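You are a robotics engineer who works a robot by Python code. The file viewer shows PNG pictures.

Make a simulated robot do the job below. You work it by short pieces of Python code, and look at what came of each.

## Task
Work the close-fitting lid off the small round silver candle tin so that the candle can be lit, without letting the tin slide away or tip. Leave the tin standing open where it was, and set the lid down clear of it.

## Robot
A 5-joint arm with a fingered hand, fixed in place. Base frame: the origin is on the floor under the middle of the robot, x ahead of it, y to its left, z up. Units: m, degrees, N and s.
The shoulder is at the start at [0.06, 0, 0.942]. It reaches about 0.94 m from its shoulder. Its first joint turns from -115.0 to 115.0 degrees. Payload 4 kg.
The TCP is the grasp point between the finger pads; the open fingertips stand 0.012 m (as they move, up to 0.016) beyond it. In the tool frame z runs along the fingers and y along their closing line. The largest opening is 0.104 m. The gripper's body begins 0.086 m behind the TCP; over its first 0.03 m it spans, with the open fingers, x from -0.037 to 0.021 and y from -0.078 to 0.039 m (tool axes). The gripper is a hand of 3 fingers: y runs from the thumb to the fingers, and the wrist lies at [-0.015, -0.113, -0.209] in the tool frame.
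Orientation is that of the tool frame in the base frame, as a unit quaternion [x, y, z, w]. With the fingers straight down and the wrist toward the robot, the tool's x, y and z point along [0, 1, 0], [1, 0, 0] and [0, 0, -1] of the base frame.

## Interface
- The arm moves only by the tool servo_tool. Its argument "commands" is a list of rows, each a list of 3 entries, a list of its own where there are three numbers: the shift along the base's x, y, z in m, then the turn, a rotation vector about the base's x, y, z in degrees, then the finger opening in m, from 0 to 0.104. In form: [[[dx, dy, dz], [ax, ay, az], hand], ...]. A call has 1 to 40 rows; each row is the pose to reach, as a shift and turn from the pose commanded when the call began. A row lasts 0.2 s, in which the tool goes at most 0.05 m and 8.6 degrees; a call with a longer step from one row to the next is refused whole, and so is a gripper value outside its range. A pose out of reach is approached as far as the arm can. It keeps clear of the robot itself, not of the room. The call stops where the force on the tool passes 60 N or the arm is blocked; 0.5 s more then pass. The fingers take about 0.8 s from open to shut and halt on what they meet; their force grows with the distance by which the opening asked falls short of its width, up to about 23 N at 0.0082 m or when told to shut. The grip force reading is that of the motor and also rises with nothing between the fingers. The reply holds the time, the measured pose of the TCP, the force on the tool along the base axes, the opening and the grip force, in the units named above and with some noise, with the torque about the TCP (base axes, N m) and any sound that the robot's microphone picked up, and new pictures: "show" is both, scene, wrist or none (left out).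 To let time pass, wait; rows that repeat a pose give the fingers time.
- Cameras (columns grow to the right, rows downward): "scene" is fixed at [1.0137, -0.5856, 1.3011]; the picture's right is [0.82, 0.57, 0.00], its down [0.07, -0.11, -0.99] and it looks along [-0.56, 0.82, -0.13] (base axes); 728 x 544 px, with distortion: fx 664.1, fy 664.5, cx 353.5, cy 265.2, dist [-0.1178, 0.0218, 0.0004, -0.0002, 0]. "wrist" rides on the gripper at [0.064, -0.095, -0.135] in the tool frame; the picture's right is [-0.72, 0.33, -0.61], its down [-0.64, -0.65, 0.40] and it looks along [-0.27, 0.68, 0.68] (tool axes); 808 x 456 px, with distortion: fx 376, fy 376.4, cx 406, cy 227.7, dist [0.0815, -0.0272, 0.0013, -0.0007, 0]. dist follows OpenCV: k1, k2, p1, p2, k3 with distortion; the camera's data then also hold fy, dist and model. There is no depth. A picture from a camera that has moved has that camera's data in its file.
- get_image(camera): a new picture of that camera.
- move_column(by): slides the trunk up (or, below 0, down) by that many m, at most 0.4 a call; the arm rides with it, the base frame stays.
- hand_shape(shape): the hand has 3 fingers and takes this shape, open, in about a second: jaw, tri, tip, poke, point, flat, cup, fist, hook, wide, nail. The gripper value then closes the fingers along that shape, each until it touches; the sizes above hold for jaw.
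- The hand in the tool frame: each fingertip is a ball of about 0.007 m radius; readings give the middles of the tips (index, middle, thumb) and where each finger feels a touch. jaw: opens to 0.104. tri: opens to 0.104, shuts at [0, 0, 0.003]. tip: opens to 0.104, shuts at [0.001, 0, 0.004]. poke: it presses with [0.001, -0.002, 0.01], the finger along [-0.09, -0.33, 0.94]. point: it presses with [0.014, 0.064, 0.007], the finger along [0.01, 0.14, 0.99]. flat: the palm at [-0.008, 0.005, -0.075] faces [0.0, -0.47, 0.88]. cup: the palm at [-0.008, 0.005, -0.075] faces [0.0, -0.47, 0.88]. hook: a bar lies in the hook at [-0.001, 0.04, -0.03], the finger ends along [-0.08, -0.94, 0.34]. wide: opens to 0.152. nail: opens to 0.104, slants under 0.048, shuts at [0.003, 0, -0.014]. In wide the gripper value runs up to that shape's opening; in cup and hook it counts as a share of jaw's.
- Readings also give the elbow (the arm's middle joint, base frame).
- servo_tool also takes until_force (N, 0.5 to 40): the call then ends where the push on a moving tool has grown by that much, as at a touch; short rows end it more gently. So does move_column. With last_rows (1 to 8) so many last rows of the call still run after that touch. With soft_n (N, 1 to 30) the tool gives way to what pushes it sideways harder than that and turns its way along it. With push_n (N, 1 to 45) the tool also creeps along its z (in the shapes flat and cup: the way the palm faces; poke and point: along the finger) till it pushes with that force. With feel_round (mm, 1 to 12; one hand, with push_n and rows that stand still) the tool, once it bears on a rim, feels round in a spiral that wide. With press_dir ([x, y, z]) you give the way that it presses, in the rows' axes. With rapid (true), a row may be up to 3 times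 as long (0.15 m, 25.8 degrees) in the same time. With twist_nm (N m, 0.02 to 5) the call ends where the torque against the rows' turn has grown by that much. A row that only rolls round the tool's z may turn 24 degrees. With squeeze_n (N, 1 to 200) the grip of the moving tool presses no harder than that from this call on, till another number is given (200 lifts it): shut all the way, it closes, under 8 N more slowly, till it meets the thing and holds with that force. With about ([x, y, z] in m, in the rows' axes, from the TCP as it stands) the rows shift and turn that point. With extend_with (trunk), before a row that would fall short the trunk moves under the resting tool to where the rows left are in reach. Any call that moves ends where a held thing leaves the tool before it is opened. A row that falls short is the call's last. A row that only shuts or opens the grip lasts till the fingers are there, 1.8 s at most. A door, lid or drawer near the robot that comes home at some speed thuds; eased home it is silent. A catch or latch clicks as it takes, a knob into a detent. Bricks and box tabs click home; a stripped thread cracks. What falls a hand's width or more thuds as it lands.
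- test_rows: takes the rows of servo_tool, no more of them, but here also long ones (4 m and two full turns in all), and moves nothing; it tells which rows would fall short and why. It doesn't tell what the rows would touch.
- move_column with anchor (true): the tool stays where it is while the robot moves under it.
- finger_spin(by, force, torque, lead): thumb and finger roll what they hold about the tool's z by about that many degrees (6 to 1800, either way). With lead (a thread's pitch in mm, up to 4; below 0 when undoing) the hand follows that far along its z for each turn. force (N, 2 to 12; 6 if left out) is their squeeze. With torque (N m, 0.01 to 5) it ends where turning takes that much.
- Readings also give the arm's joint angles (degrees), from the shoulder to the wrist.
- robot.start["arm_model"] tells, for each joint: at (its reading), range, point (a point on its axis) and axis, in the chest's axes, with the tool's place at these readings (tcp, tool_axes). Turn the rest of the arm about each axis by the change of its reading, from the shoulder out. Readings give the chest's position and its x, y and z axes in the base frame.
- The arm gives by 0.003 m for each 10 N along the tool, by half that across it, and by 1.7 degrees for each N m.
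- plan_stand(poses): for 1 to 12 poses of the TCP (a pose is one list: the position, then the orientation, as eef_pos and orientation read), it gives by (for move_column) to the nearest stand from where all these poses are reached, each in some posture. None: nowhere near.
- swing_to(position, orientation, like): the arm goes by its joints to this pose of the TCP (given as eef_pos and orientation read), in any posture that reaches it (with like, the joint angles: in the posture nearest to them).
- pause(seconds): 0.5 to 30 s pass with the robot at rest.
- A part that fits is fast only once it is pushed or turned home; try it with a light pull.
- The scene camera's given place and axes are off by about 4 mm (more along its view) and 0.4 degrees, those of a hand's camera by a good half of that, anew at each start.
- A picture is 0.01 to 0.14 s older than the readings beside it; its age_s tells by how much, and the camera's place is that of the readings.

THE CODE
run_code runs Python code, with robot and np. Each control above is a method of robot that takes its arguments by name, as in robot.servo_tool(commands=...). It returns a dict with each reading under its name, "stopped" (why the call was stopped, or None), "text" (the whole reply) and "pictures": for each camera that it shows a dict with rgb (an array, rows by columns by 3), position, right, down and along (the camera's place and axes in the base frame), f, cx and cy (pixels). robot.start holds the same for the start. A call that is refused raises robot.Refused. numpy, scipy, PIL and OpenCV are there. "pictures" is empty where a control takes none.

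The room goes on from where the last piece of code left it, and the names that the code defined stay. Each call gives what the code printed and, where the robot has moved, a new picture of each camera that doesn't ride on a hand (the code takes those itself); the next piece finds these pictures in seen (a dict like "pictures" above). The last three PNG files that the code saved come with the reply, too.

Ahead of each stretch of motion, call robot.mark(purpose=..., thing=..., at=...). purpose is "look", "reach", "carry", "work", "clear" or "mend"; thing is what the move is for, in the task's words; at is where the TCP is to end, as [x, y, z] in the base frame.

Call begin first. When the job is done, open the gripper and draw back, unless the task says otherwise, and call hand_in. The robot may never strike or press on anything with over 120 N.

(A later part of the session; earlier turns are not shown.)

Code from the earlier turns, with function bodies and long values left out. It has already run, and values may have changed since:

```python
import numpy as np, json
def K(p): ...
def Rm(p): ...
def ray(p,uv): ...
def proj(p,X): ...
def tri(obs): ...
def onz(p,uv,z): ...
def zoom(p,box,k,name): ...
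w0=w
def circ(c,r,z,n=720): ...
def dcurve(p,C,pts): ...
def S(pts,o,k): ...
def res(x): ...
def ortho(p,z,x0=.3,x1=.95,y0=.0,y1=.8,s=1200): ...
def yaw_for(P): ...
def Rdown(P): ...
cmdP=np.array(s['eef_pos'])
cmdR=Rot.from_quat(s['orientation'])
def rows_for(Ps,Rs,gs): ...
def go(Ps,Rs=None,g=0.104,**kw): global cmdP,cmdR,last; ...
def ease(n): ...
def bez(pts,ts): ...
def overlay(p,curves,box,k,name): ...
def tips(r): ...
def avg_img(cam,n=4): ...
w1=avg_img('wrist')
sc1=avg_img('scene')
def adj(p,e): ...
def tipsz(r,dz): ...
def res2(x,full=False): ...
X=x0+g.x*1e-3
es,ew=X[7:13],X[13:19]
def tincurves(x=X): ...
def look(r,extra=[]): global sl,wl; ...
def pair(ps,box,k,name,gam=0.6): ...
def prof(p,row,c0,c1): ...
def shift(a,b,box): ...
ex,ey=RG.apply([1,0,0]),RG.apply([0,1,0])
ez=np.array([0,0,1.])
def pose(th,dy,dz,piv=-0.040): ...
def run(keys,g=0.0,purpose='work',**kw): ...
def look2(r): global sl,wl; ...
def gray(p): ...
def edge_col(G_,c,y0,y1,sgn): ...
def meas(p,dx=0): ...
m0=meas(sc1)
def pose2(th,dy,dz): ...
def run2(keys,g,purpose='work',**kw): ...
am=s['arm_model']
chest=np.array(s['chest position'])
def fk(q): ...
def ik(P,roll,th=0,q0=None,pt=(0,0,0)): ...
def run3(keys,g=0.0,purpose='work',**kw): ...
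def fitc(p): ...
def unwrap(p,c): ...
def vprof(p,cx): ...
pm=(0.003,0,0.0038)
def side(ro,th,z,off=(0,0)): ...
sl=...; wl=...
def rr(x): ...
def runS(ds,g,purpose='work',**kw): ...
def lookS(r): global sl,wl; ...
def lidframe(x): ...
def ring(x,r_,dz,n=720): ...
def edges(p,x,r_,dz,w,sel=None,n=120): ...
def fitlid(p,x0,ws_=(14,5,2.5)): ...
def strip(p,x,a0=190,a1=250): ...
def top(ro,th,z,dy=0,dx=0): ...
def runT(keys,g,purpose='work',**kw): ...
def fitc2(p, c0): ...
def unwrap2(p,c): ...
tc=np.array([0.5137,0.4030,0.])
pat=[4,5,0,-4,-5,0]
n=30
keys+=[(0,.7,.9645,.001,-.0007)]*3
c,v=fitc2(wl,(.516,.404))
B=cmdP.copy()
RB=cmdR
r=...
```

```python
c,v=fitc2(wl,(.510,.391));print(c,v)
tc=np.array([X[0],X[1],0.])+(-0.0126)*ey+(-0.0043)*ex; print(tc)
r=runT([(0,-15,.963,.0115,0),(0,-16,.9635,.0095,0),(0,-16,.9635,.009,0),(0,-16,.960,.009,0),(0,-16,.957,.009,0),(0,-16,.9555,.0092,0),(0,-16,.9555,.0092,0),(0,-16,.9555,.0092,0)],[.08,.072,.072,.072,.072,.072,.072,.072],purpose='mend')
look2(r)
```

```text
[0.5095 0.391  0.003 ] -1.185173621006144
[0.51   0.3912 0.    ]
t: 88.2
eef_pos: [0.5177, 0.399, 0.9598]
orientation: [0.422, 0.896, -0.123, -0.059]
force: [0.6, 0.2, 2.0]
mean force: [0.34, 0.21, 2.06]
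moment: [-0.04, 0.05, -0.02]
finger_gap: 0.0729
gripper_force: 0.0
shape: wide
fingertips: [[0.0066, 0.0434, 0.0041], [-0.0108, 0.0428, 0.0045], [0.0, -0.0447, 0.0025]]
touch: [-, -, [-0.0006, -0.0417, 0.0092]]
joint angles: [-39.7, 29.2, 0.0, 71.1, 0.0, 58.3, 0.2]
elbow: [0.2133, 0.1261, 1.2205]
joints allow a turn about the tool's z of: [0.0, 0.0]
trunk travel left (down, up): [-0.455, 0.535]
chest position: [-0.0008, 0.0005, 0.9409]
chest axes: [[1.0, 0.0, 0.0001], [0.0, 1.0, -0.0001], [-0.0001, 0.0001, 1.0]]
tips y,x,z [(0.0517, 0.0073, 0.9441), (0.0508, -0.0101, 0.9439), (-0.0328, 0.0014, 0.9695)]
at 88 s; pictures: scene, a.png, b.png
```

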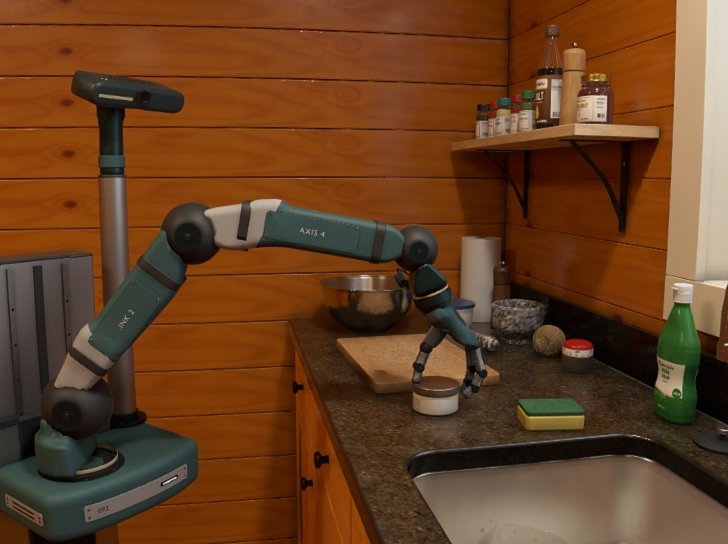

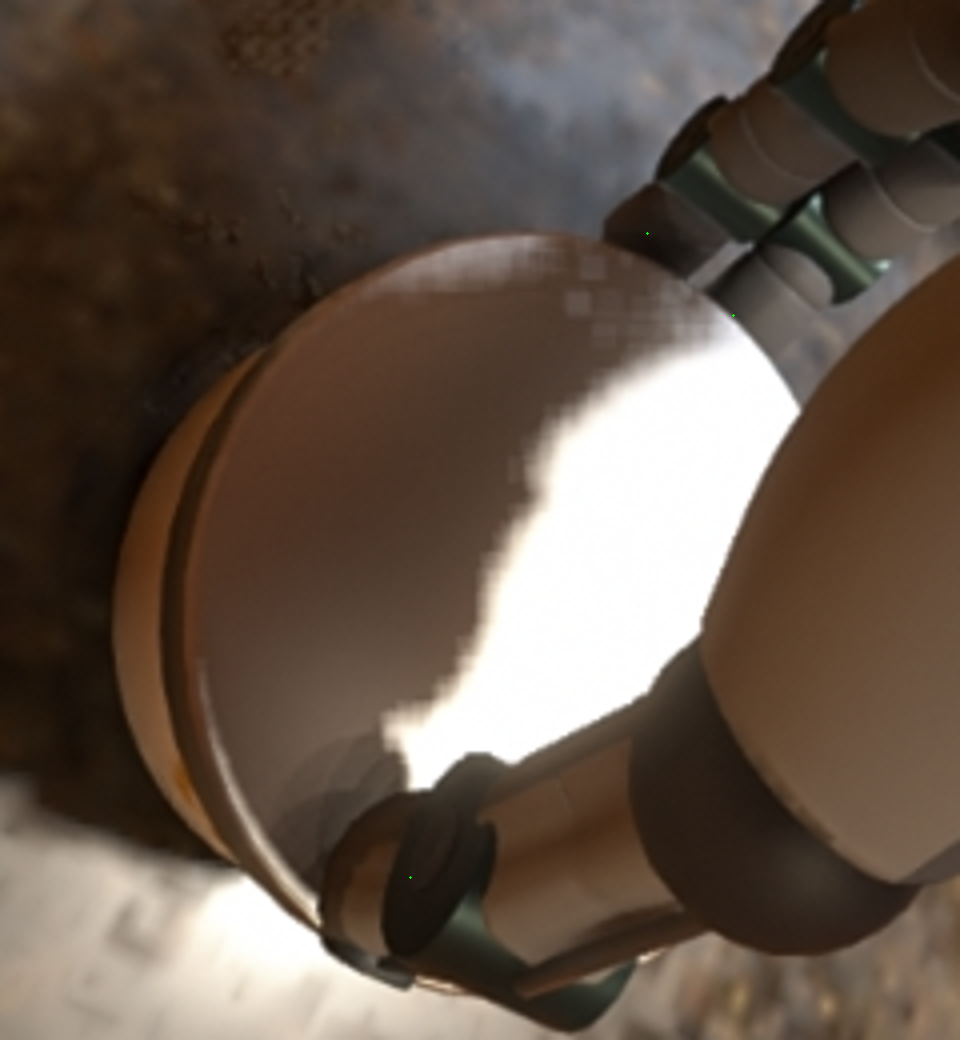

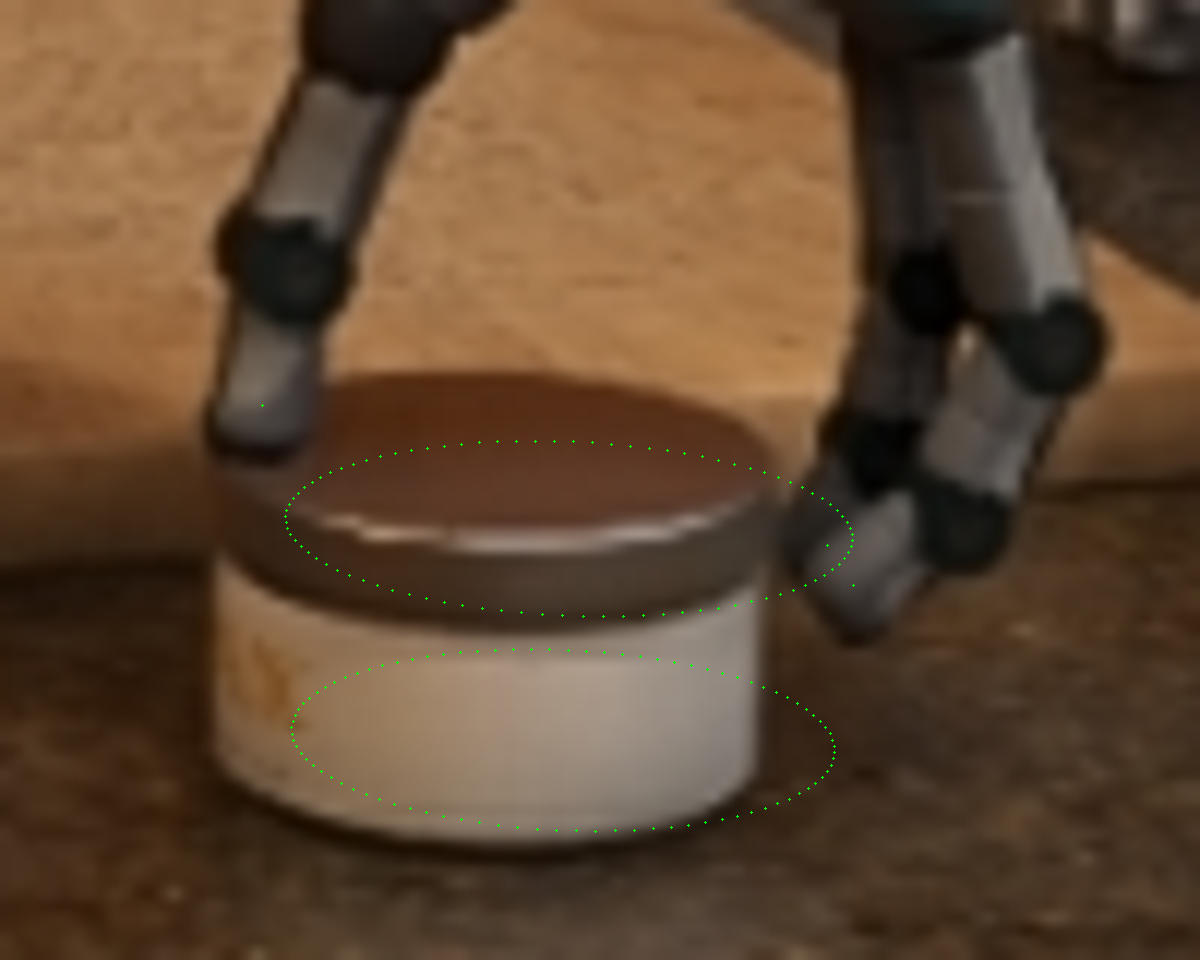

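```python
B=cmdP.copy(); RB=cmdR; A2=B+RB.apply([0,-0.0447,0.003])
r=run2([(0.3,.0005,-.002),(0.6,.001,-.004),(0.6,.001,-.004),(0.6,.001,-.004)],g=[.072,.072,0,0],squeeze_n=4)
if not r['stopped']:
    r=run2([(1.4,.002,-.007),(2.4,.0035,-.010),(3.5,.0055,-.0125),(4.5,.008,-.014),(5,.0105,-.0145),(5,.0105,-.0145),(5,.0105,-.0145)],g=0,squeeze_n=12)
look2(r)
```

```text
t: 90.0
eef_pos: [0.5178, 0.4003, 0.9608]
orientation: [0.422, 0.896, -0.124, -0.06]
force: [-1.0, -0.4, 7.8]
mean force: [-0.07, 0.21, 7.04]
moment: [-0.23, 0.31, -0.01]
finger_gap: 0.063
gripper_force: 0.0
shape: wide
fingertips: [[0.0061, 0.0354, 0.0044], [-0.0102, 0.0339, 0.0024], [-0.0009, -0.0436, 0.0025]]
touch: [[0.0048, 0.0293, -0.0016], [-0.0098, 0.0304, -0.0004], [-0.0007, -0.0462, 0.0102]]
joint angles: [-39.7, 29.5, 0.0, 70.9, 0.0, 58.4, 0.2]
elbow: [0.2139, 0.1282, 1.2197]
joints allow a turn about the tool's z of: [0.0, 0.0]
trunk travel left (down, up): [-0.455, 0.535]
chest position: [-0.0012, 0.0002, 0.9409]
chest axes: [[1.0, 0.0, 0.0004], [0.0, 1.0, 0.0002], [-0.0004, -0.0002, 1.0]]
F(y,x,z) 0.08 0.21 7.04 Mx 0.385 My 0.023
tips y,z [(0.0321, 0.9469), (0.0311, 0.9492), (-0.0434, 0.9703)]
t: 91.7
eef_pos: [0.5234, 0.4029, 0.9589]
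orientation: [0.424, 0.899, -0.101, -0.048]
force: [-4.8, -3.7, 21.7]
mean force: [-6.04, -2.74, 21.9]
moment: [-0.92, 1.09, -0.11]
finger_gap: 0.062
gripper_force: 11.8
shape: wide
fingertips: [[0.0047, 0.0288, 0.004], [-0.0107, 0.0294, 0.0029], [-0.0014, -0.0494, 0.0041]]
touch: [[0.0048, 0.0236, 0.0009], [-0.0101, 0.0232, 0.0012], [-0.001, -0.0531, 0.0088]]
joint angles: [-39.6, 28.8, 0.0, 72.5, 0.0, 54.5, 0.1]
elbow: [0.2117, 0.1244, 1.2227]
joints allow a turn about the tool's z of: [0.0, 0.0]
trunk travel left (down, up): [-0.455, 0.535]
chest position: [-0.0007, -0.0019, 0.9424]
chest axes: [[1.0, 0.0001, 0.0019], [-0.0001, 1.0, 0.0011], [-0.0019, -0.0011, 1.0]]
F(y,x,z) -6.39 1.79 21.9 Mx 1.426 My -0.003
tips y,z [(0.0324, 0.9486), (0.0331, 0.9495), (-0.0439, 0.9659)]
at 92 s; pictures: scene, a.png, b.png
```

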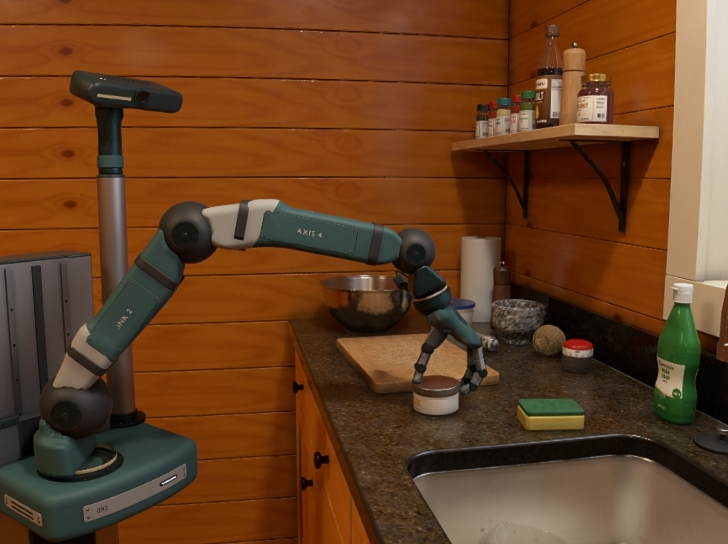

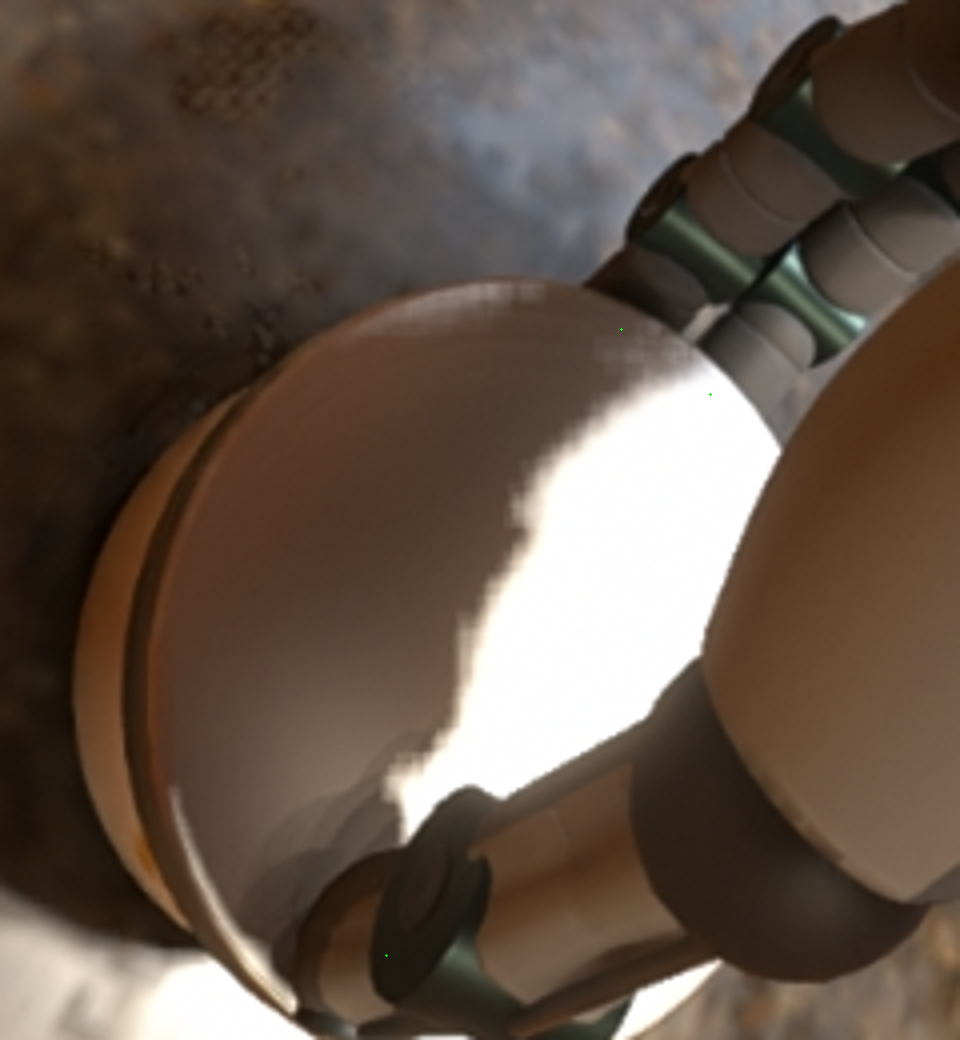

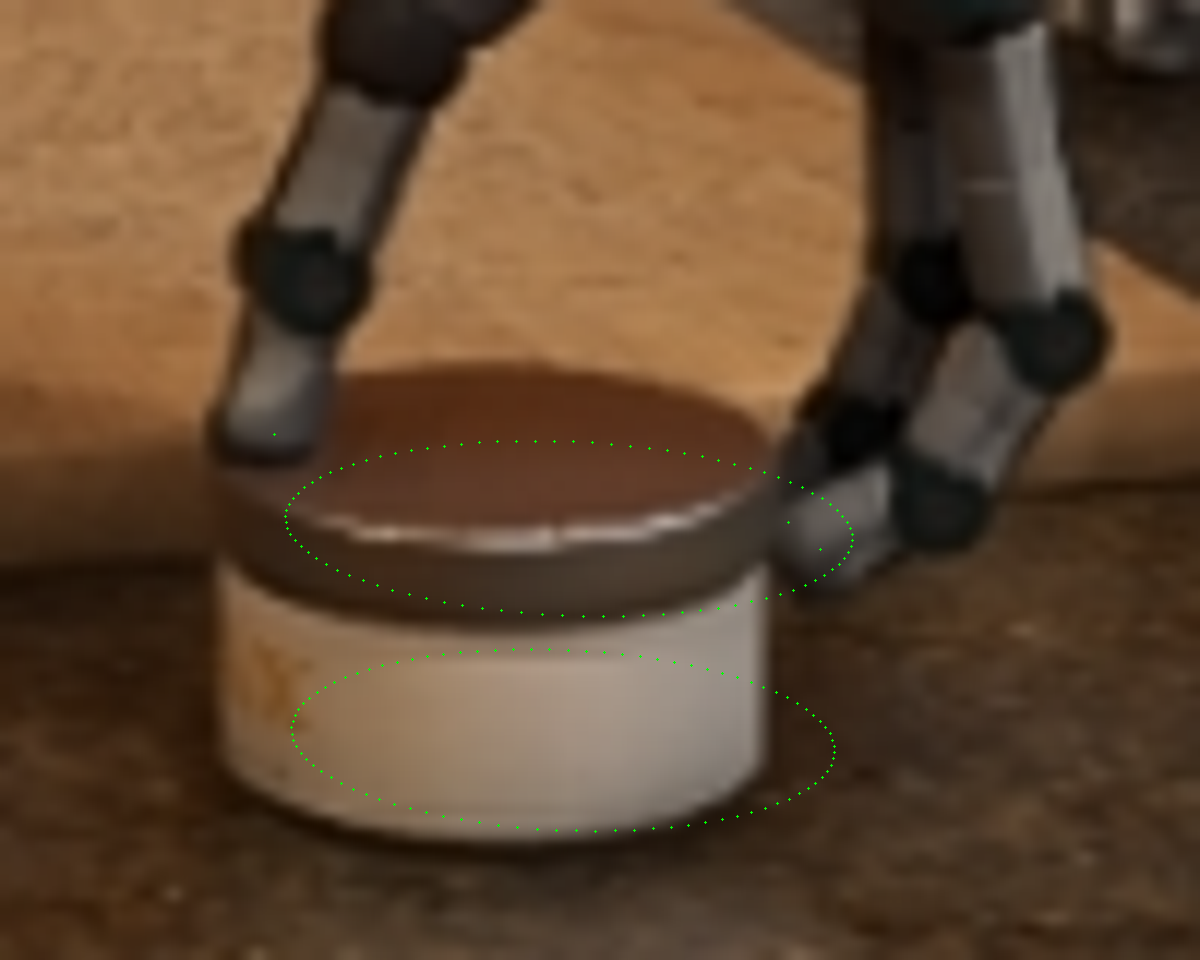

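```python
r=run2([(5.5,.0115,-.016),(6.3,.013,-.0175),(7.2,.015,-.0185),(8,.0175,-.019),(8.5,.020,-.019),(8.5,.020,-.019),(8.5,.020,-.019)],g=0,squeeze_n=200)
look2(r)
```

```text
t: 93.2
eef_pos: [0.5294, 0.4085, 0.9624]
orientation: [0.426, 0.9, -0.08, -0.038]
force: [-6.1, -4.4, 29.1]
mean force: [-6.17, -3.83, 29.28]
moment: [-1.25, 1.41, -0.08]
finger_gap: 0.0601
gripper_force: 22.0
shape: wide
fingertips: [[0.0062, 0.0255, 0.0029], [-0.0116, 0.027, 0.0026], [-0.0017, -0.0488, 0.003]]
touch: [[0.006, 0.0226, -0.0013], [-0.0096, 0.0213, -0.001], [-0.0022, -0.0525, 0.0082]]
joint angles: [-39.6, 28.7, 0.0, 73.0, 0.0, 51.7, 0.1]
elbow: [0.2117, 0.1261, 1.2234]
joints allow a turn about the tool's z of: [0.0, 0.0]
trunk travel left (down, up): [-0.455, 0.535]
chest position: [-0.0011, -0.0024, 0.9424]
chest axes: [[1.0, 0.0, 0.0024], [0.0, 1.0, 0.0017], [-0.0024, -0.0017, 1.0]]
F(y,x,z) -7.19 1.04 29.28 Mx 1.884 My -0.05
tips y,z [(0.0381, 0.955), (0.0394, 0.9551), (-0.0352, 0.9681)]
at 93 s; pictures: scene, a.png, b.png
```

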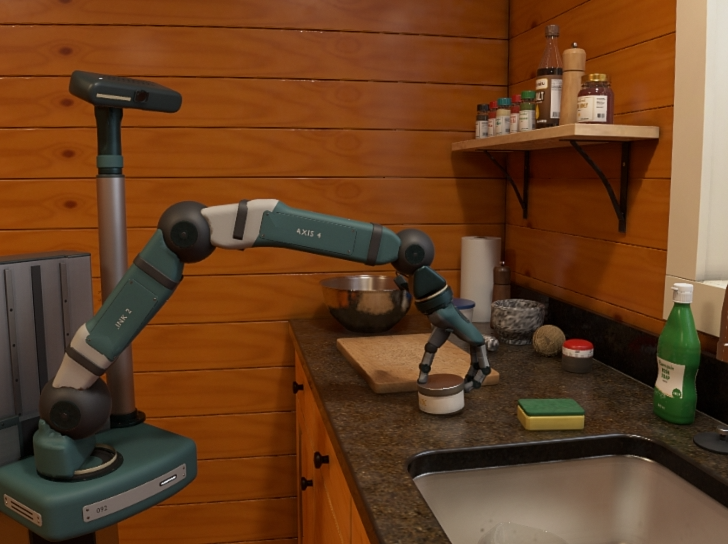

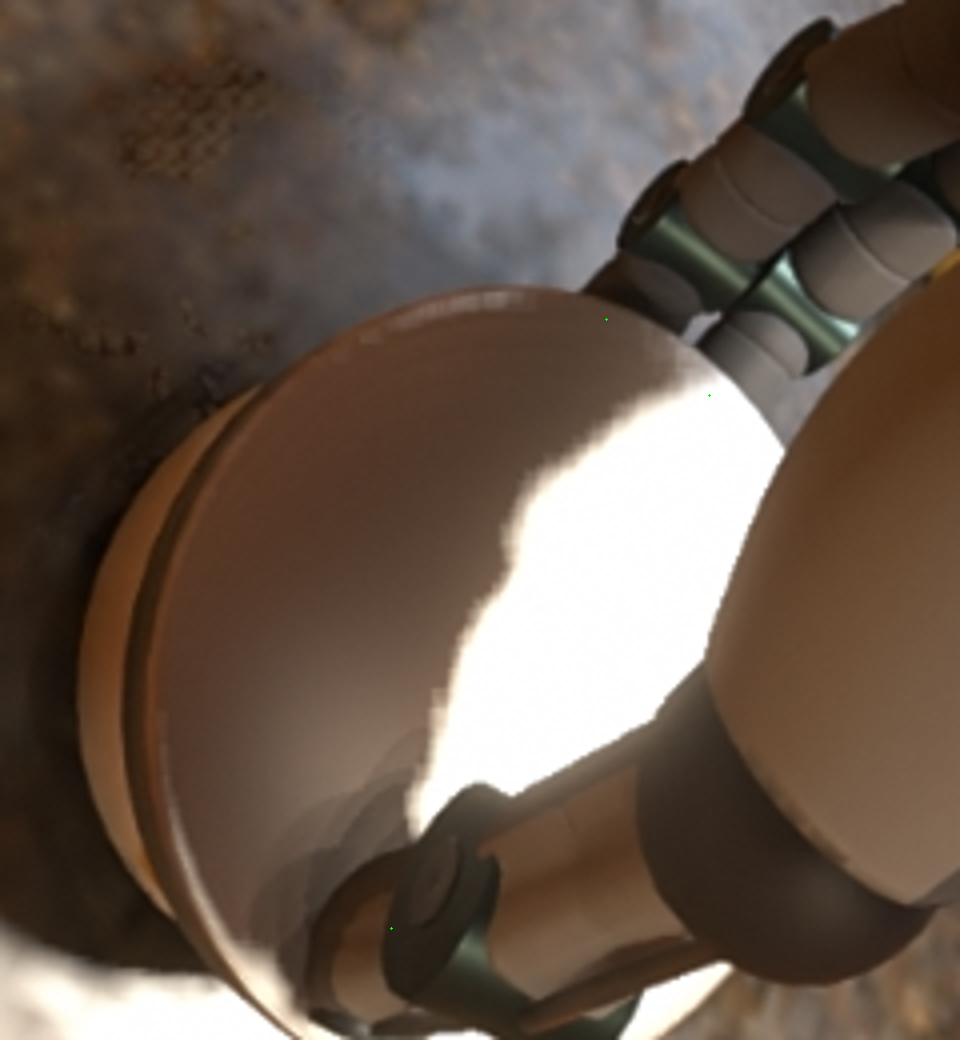

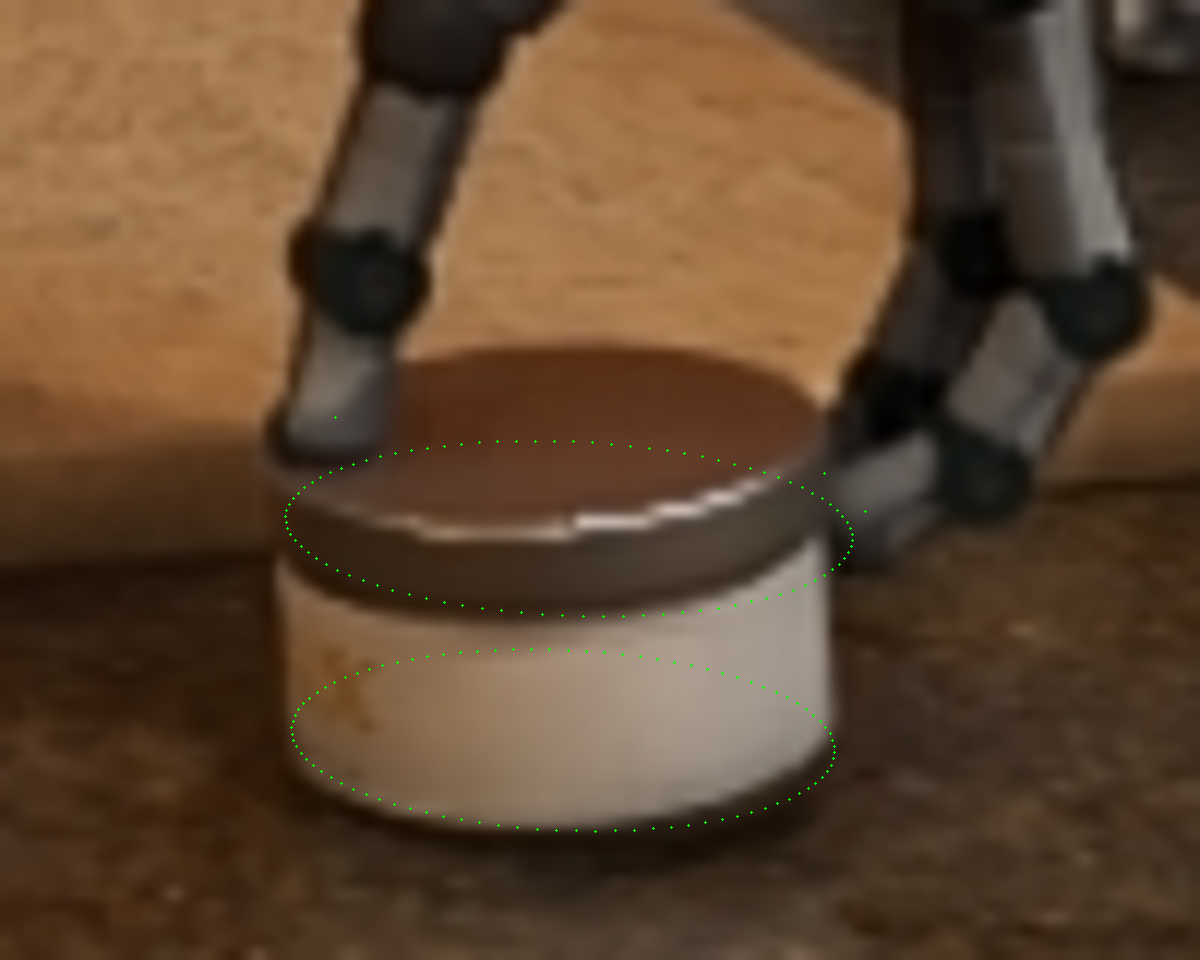

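```python
S0=adj(sc1,es);W0=adj(w0,ew);W1=adj(w1,ew)
zoom(S0,(505,385,600,445),12,'a.png');zoom(W0,(335,140,405,210),14,'b.png');zoom(S0,(520,315,610,385),12,'c.png')
```

```text
at 93 s; pictures: a.png, b.png, c.png
```

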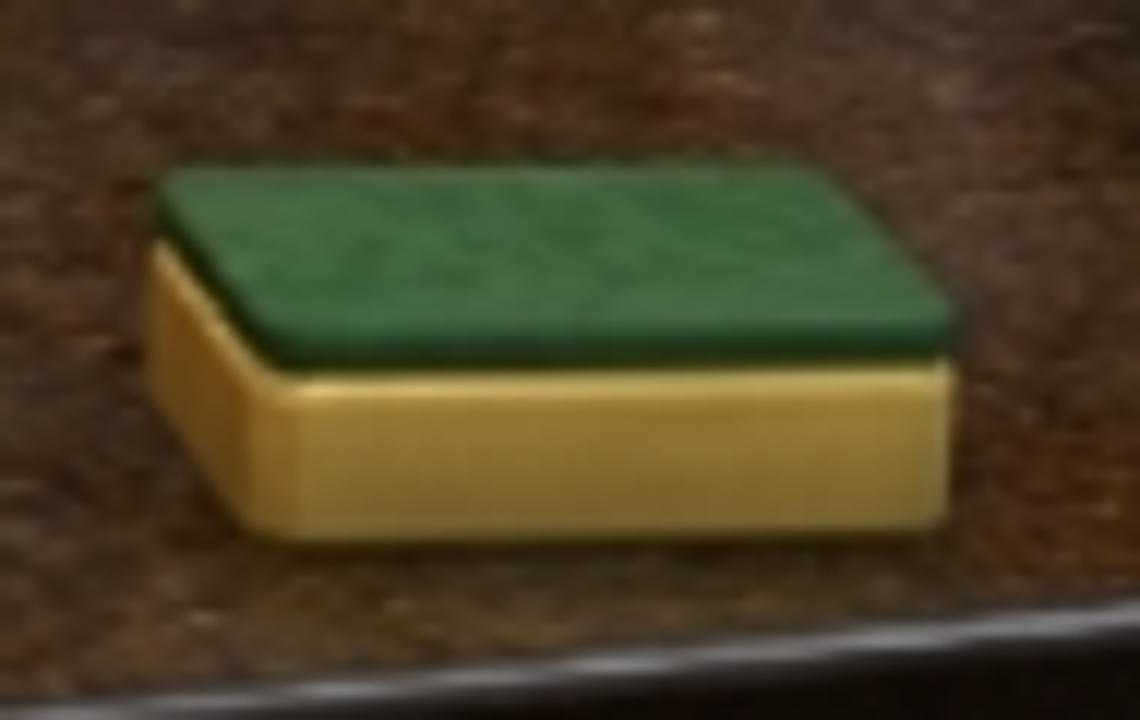

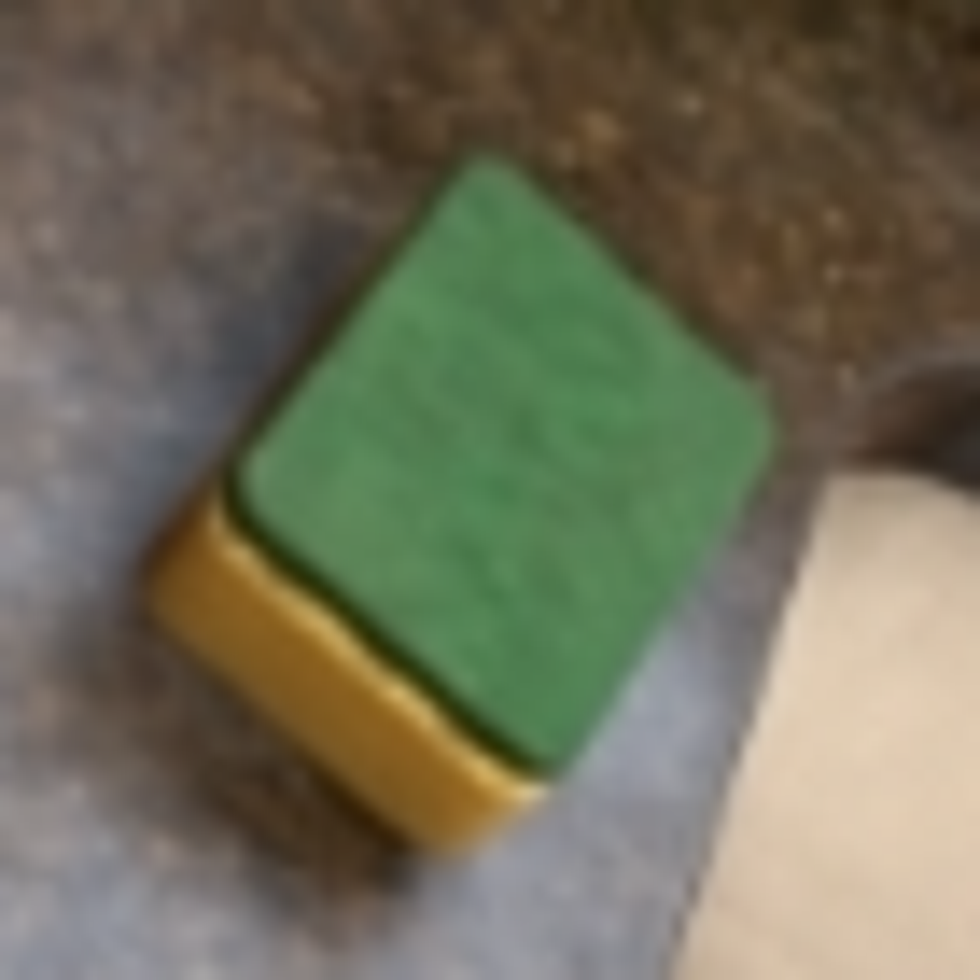

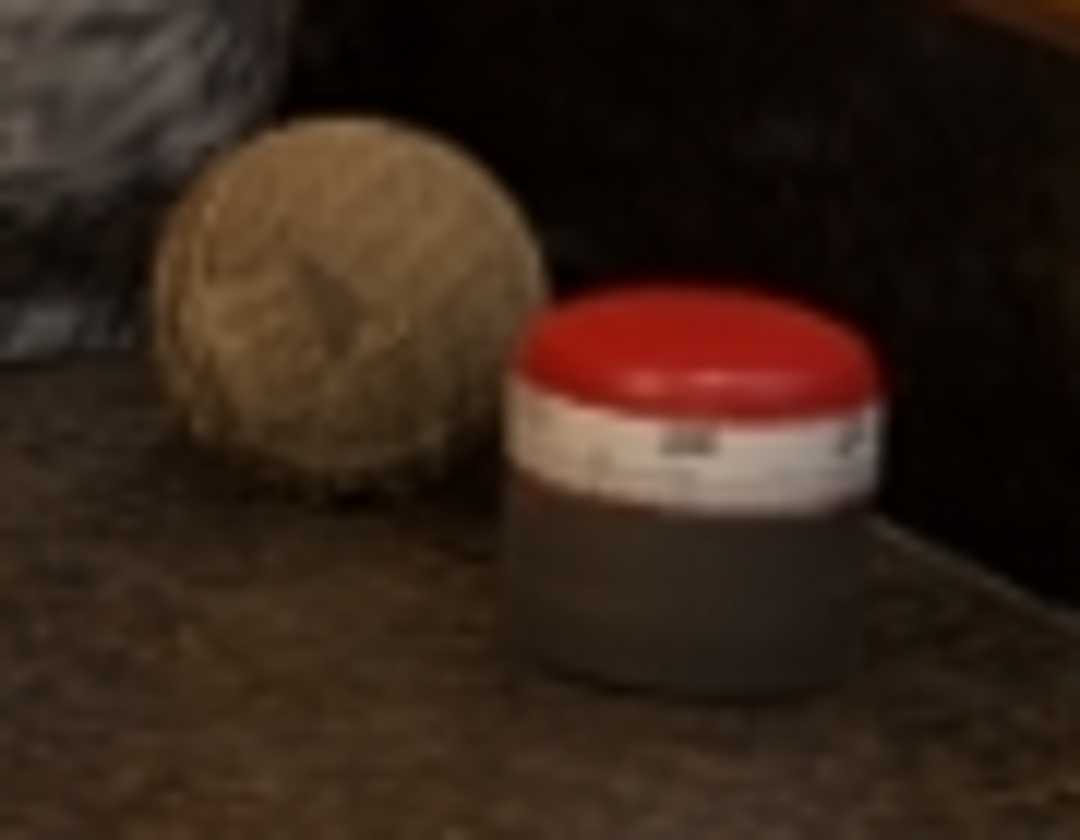

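```python
from PIL import Image
s=robot.get_image(camera='scene'); w=robot.get_image(camera='wrist')
Image.fromarray(s['pictures']['scene']['rgb']).resize((1456,1088),Image.LANCZOS).save('a.png')
Image.fromarray(w['pictures']['wrist']['rgb']).resize((1616,912),Image.LANCZOS).save('b.png')
print(s['text'])
```

```text
taken
at 93 s; pictures: a.png, b.png
```

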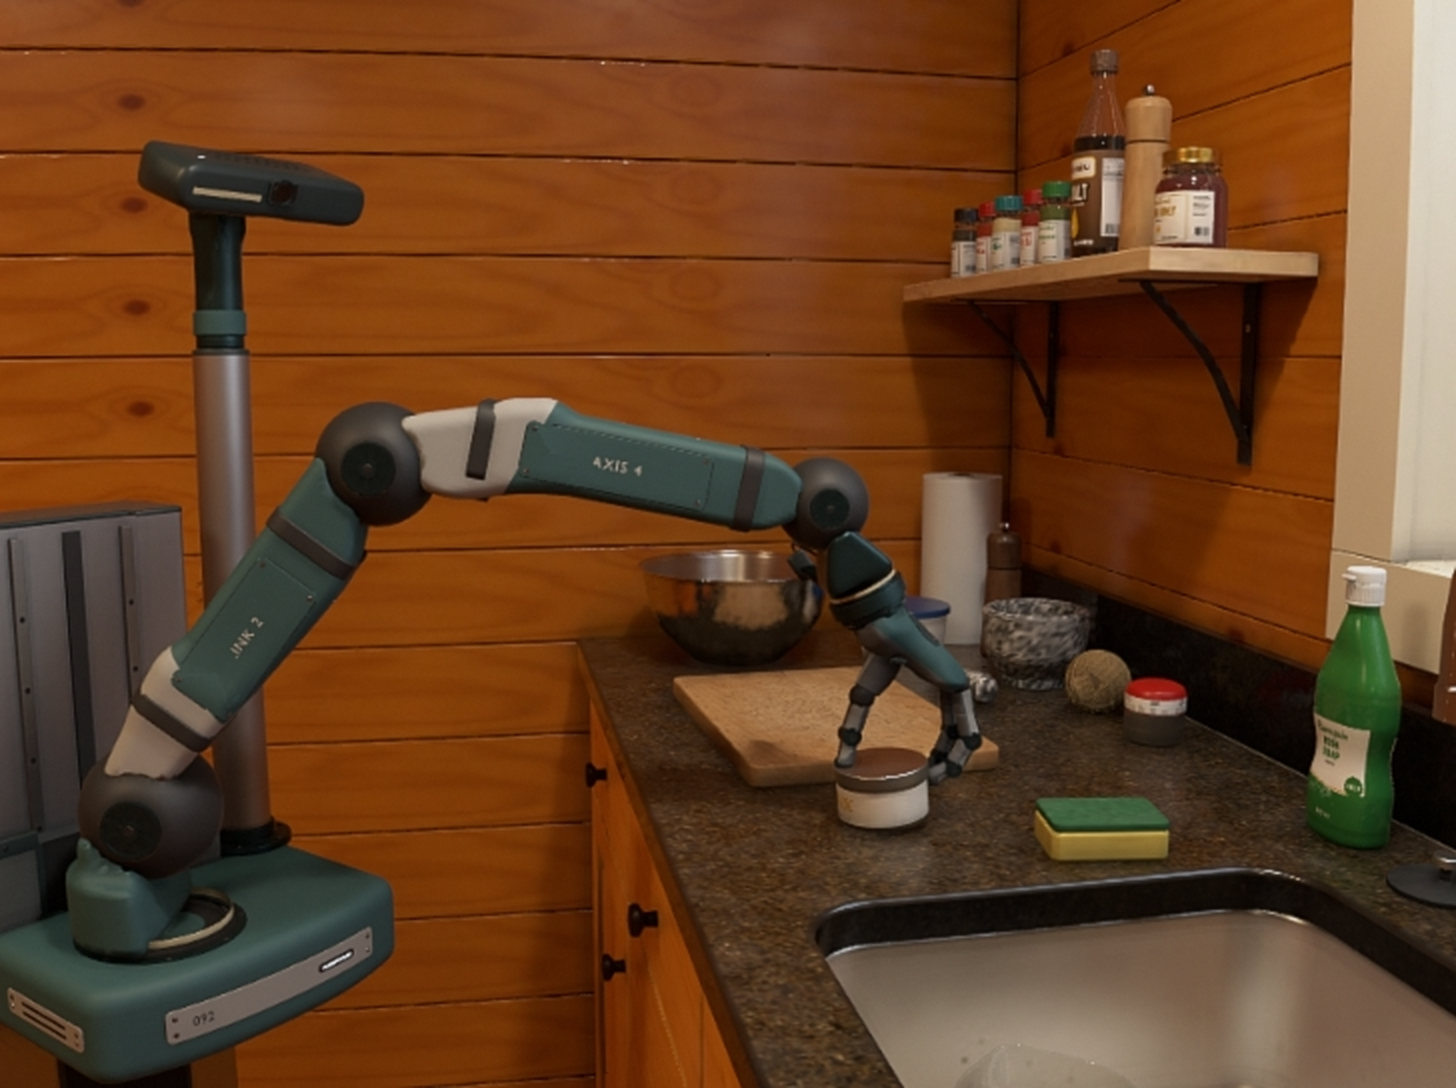

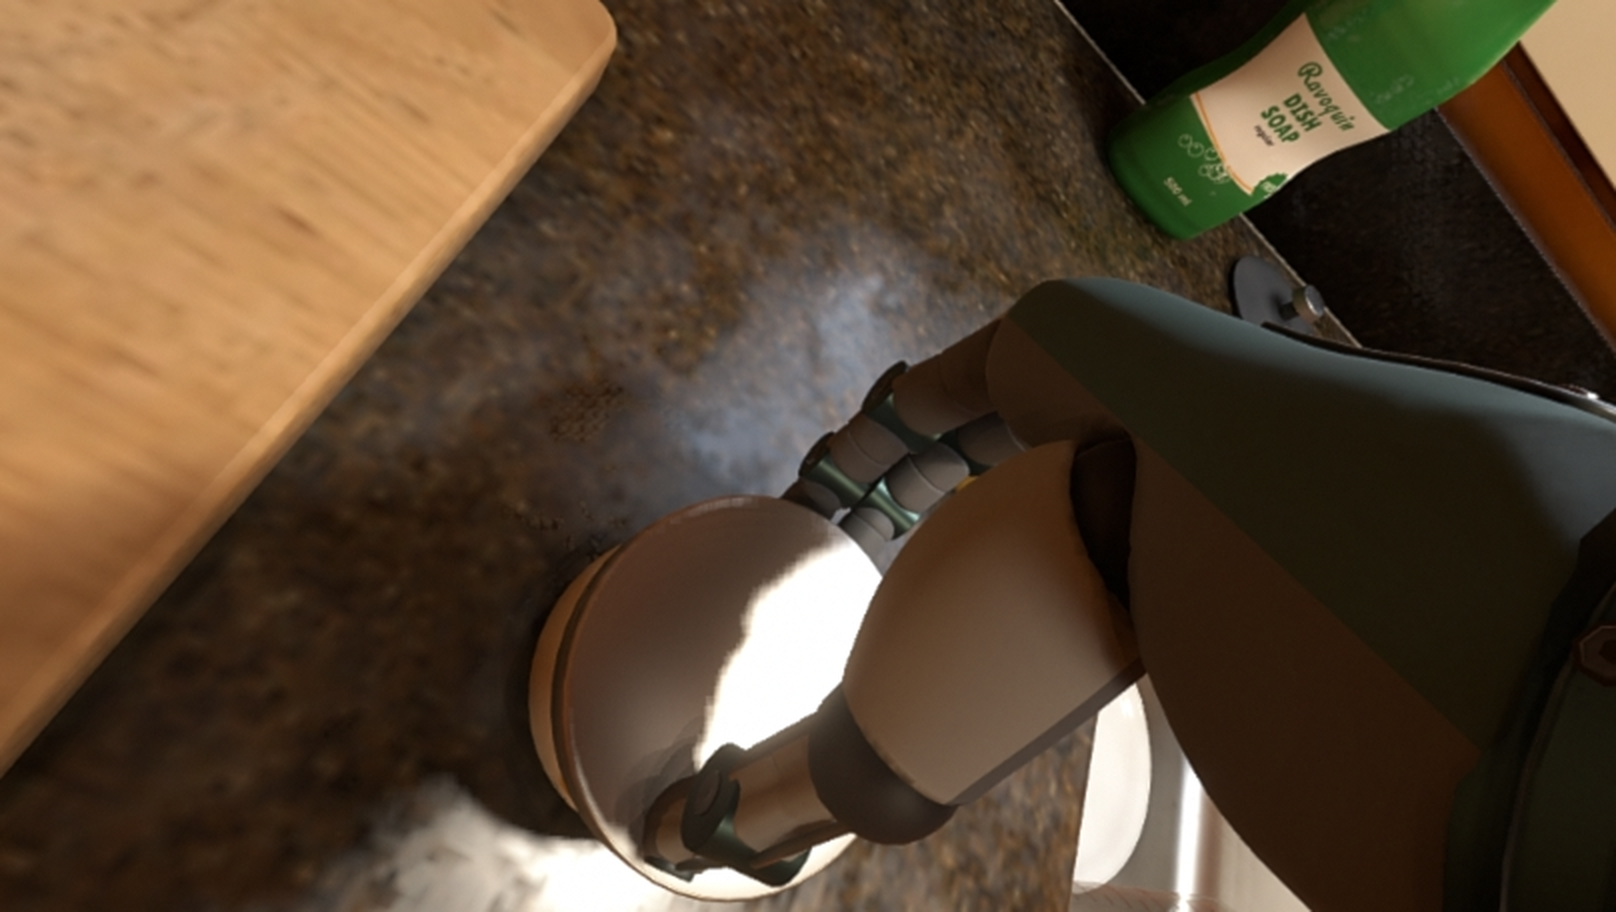

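```python
print(last['text'])
print('cmdP',cmdP,'B',B,'A2',A2,'ey',ey,'ex',ex,'X',X,'tc',tc,'pm',pm)
print('tips',tips(last))
sl=adj(avg_img('scene',4),es); wl=adj(avg_img('wrist',2),ew)
overlay(sl,tincurves()+[tips(last)],(395,345,505,425),12,'b.png')
Image.fromarray(ortho(sl,.919,x0=.2,x1=1.0,y0=-.1,y1=.8,s=1300)).save('a.png')
print(am); print(chest)
```

```text
t: 93.2
eef_pos: [0.5294, 0.4085, 0.9624]
orientation: [0.426, 0.9, -0.08, -0.038]
force: [-6.1, -4.4, 29.1]
mean force: [-6.17, -3.83, 29.28]
moment: [-1.25, 1.41, -0.08]
finger_gap: 0.0601
gripper_force: 22.0
shape: wide
fingertips: [[0.0062, 0.0255, 0.0029], [-0.0116, 0.027, 0.0026], [-0.0017, -0.0488, 0.003]]
touch: [[0.006, 0.0226, -0.0013], [-0.0096, 0.0213, -0.001], [-0.0022, -0.0525, 0.0082]]
joint angles: [-39.6, 28.7, 0.0, 73.0, 0.0, 51.7, 0.1]
elbow: [0.2117, 0.1261, 1.2234]
joints allow a turn about the tool's z of: [0.0, 0.0]
trunk travel left (down, up): [-0.455, 0.535]
chest position: [-0.0011, -0.0024, 0.9424]
chest axes: [[1.0, 0.0, 0.0024], [0.0, 1.0, 0.0017], [-0.0024, -0.0017, 1.0]]
cmdP [0.5331 0.4121 0.9465] B [0.517  0.3987 0.959 ] A2 [0.4833 0.3707 0.9684] ey [0.7655 0.6435 0.    ] ex [-0.6435  0.7655  0.    ] X [ 0.5169  0.4026  0.9618  0.0403  0.9494  0.9177  0.0388 -0.0008 -0.0026 -0.0011 -0.004   0.0013  0.0028  0.0011 -0.0009 -0.002   0.0008  0.0027
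  0.0014  0.0009] tc [0.51   0.3912 0.    ] pm (0.003, 0, 0.0038)
tips [[0.5445 0.4289 0.955 ]
 [0.557  0.4161 0.9551]
 [0.4929 0.3764 0.9681]]
{'at': [-34.69, -17.76, 0.0, 63.75, 0.0, 97.01, 0.26], 'range': [[-112.0, 112.0], [-18.0, 155.0], [0.0, 0.0], [2.0, 147.0], [0.0, 0.0], [-115.0, 115.0], [-172.0, 172.0]], 'point': [[0.06, -0.0001, -0.0999], [0.06, -0.0001, 0.0001], [0.0345, -0.0178, 0.097], [0.0042, -0.0388, 0.3347], [0.0499, -0.0071, 0.4404], [0.1925, 0.0916, 0.608], [0.2271, 0.1155, 0.5521]], 'axis': [[0.0, 0.0001, -1.0], [-0.5691, 0.8222, 0.0001], [0.0, 0.0, 0.0], [-0.5691, 0.8222, 0.0001], [0.0, 0.0, 0.0], [-0.5691, 0.8222, 0.0001], [0.4949, 0.3426, -0.7986]], 'slides': [False, False, False, False, False, False, False], 'tcp': [0.2772, 0.1688, 0.3988], 'tool_axes': [[-0.5662, 0.8243, 0.0028], [0.8243, 0.5662, 0.0001], [-0.0015, 0.0024, -1.0]]}
[-0.      0.0006  0.9419]
at 93 s; pictures: b.png, a.png
```

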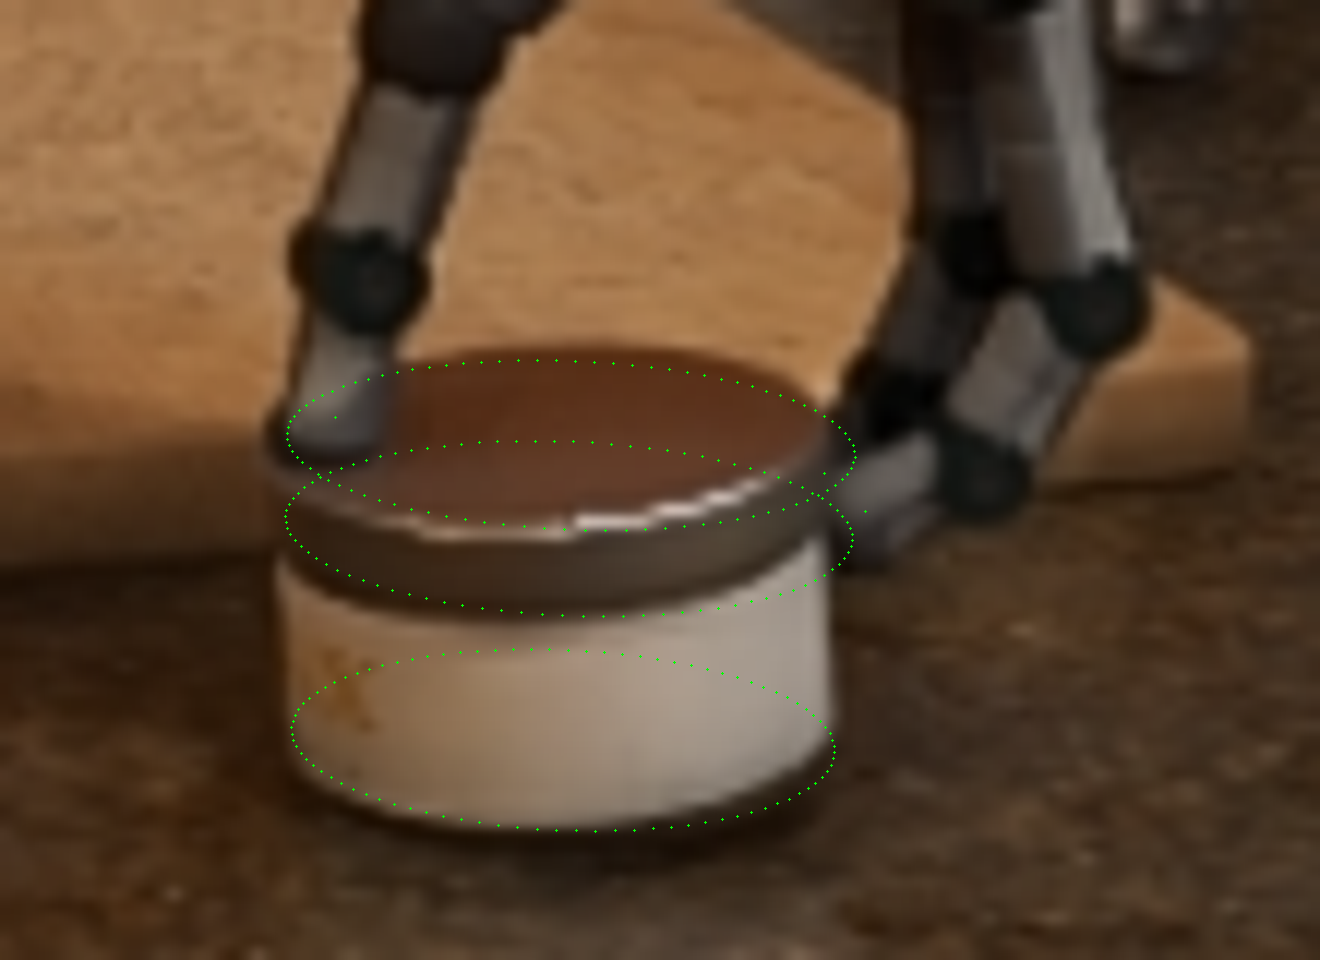

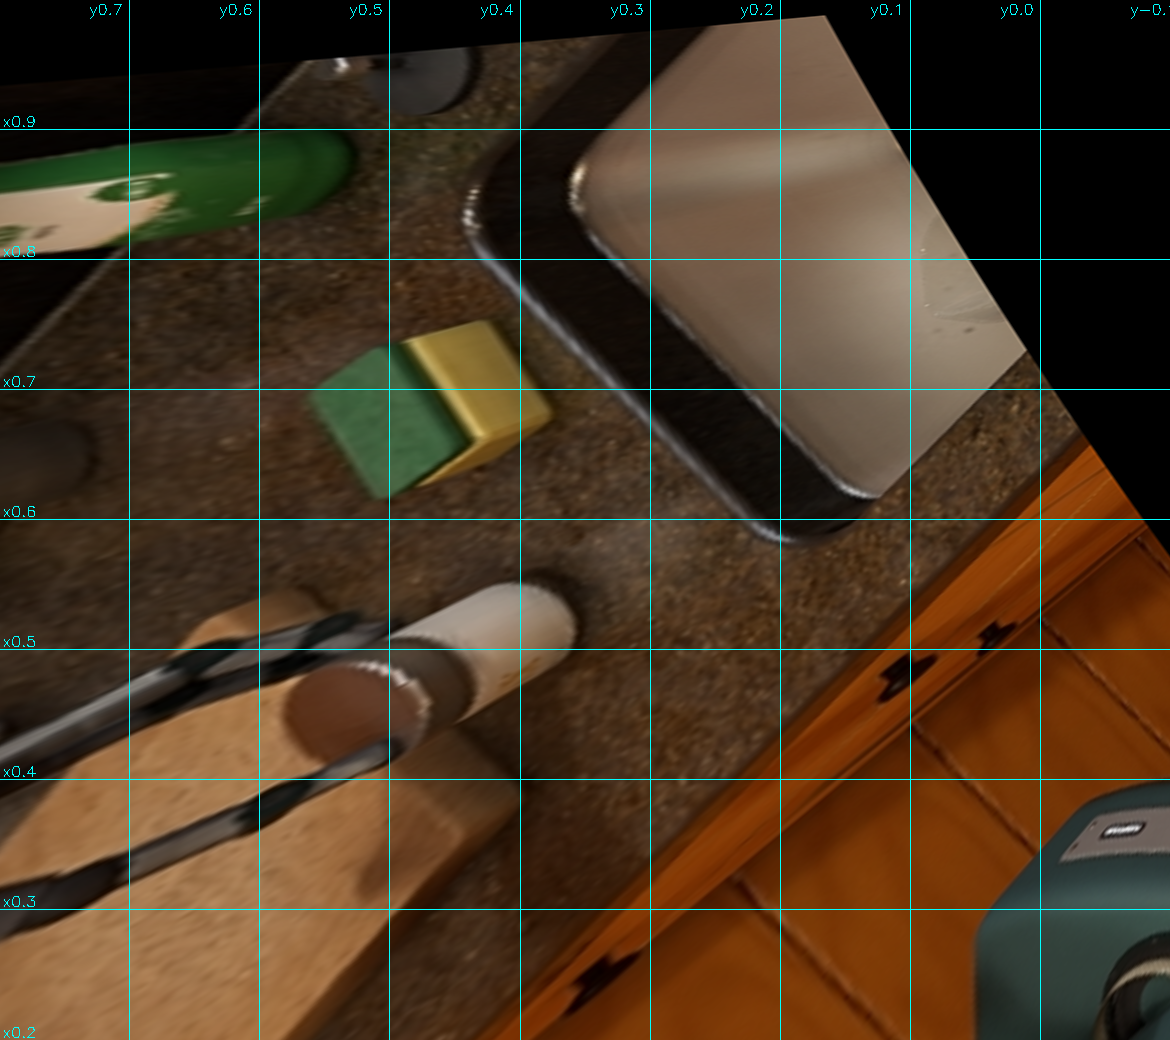

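```python
tp=np.array([-0.0017,-0.0488,0.003])
th0=np.degrees(np.arcsin(cmdR.apply([0,1,0])[2])); T0c=cmdP+cmdR.apply(tp)
Tn=tips(last)[2]; T1=Tn+0.003*ey; T1[2]=0.9705
print(th0,T0c,T1)
Ps=[];Rs=[];gs=[]
for f,fp,g_ in ((.15,.3,0),(.35,.65,0),(.55,.9,0),(.75,1,.083),(.92,1,.083),(1,1,.083)):
    q,p,R,c=ik(T0c+(T1-T0c)*f,0,th0+(-14-th0)*fp,q0=np.array([-40,25,75,50.]),pt=tp); Ps.append(p);Rs.append(R);gs.append(g_)
for dz_,dy_,th_,g_ in ((.003,0,-14,.083),(.006,-.004,-12,.092),(.006,-.010,-8,.1)):
    q,p,R,c=ik(T1+dz_*ez+dy_*ey,0,th_,q0=np.array([-40,25,75,50.]),pt=tp); Ps.append(p);Rs.append(R);gs.append(g_)
print(np.array(Ps))
robot.mark(purpose='clear',thing='lid of the candle tin',at=Ps[-1].tolist())
r=go(Ps,Rs,g=gs); look2(r); print(tips(r))
print(fitc2(wl,X[:2])); print((m0-meas(sl,0))*1.75)
```

```text
-7.500217387835054 [0.4966 0.3797 0.9499] [0.4952 0.3783 0.9705]
[[0.5327 0.4118 0.948 ]
 [0.5323 0.4114 0.9502]
 [0.5318 0.411  0.9529]
 [0.5315 0.4106 0.9565]
 [0.5313 0.4104 0.96  ]
 [0.5312 0.4103 0.9616]
 [0.5312 0.4103 0.9646]
 [0.5283 0.4079 0.9693]
 [0.524  0.4043 0.9727]]
t: 95.5
eef_pos: [0.5242, 0.404, 0.9744]
orientation: [0.424, 0.903, -0.061, -0.029]
force: [0.4, 0.1, -0.2]
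moment: [-0.01, -0.02, 0.02]
finger_gap: 0.0969
gripper_force: 0.0
shape: wide
fingertips: [[0.0063, 0.0544, 0.0041], [-0.0113, 0.0573, 0.0036], [0.0008, -0.0571, 0.0018]]
joint angles: [-39.7, 24.7, 0.0, 77.4, 0.0, 48.5, 0.0]
elbow: [0.1961, 0.1153, 1.2365]
joints allow a turn about the tool's z of: [0.0, 0.0]
trunk travel left (down, up): [-0.455, 0.535]
chest position: [0.0, -0.0001, 0.9404]
chest axes: [[1.0, 0.0, -0.0001], [0.0, 1.0, -0.0003], [0.0001, 0.0003, 1.0]]
[[0.5612 0.4429 0.963 ]
 [0.5747 0.4313 0.9631]
 [0.48   0.3683 0.9803]]
(array([ 0.5184,  0.3981, -0.003 ]), np.float64(-0.4268939665909044))
[[-0.2042 -0.4958 -1.6333 -1.7208 -1.8958 -2.625  -1.8375]
 [-3.4417 -3.0625 -2.3333 -1.8667 -0.9333 -0.4958  0.6708]
 [-3.85   -3.325  -2.8875 -1.8667 -0.9625 -0.4375  1.3125]]
at 95 s; pictures: scene, a.png, b.png
```

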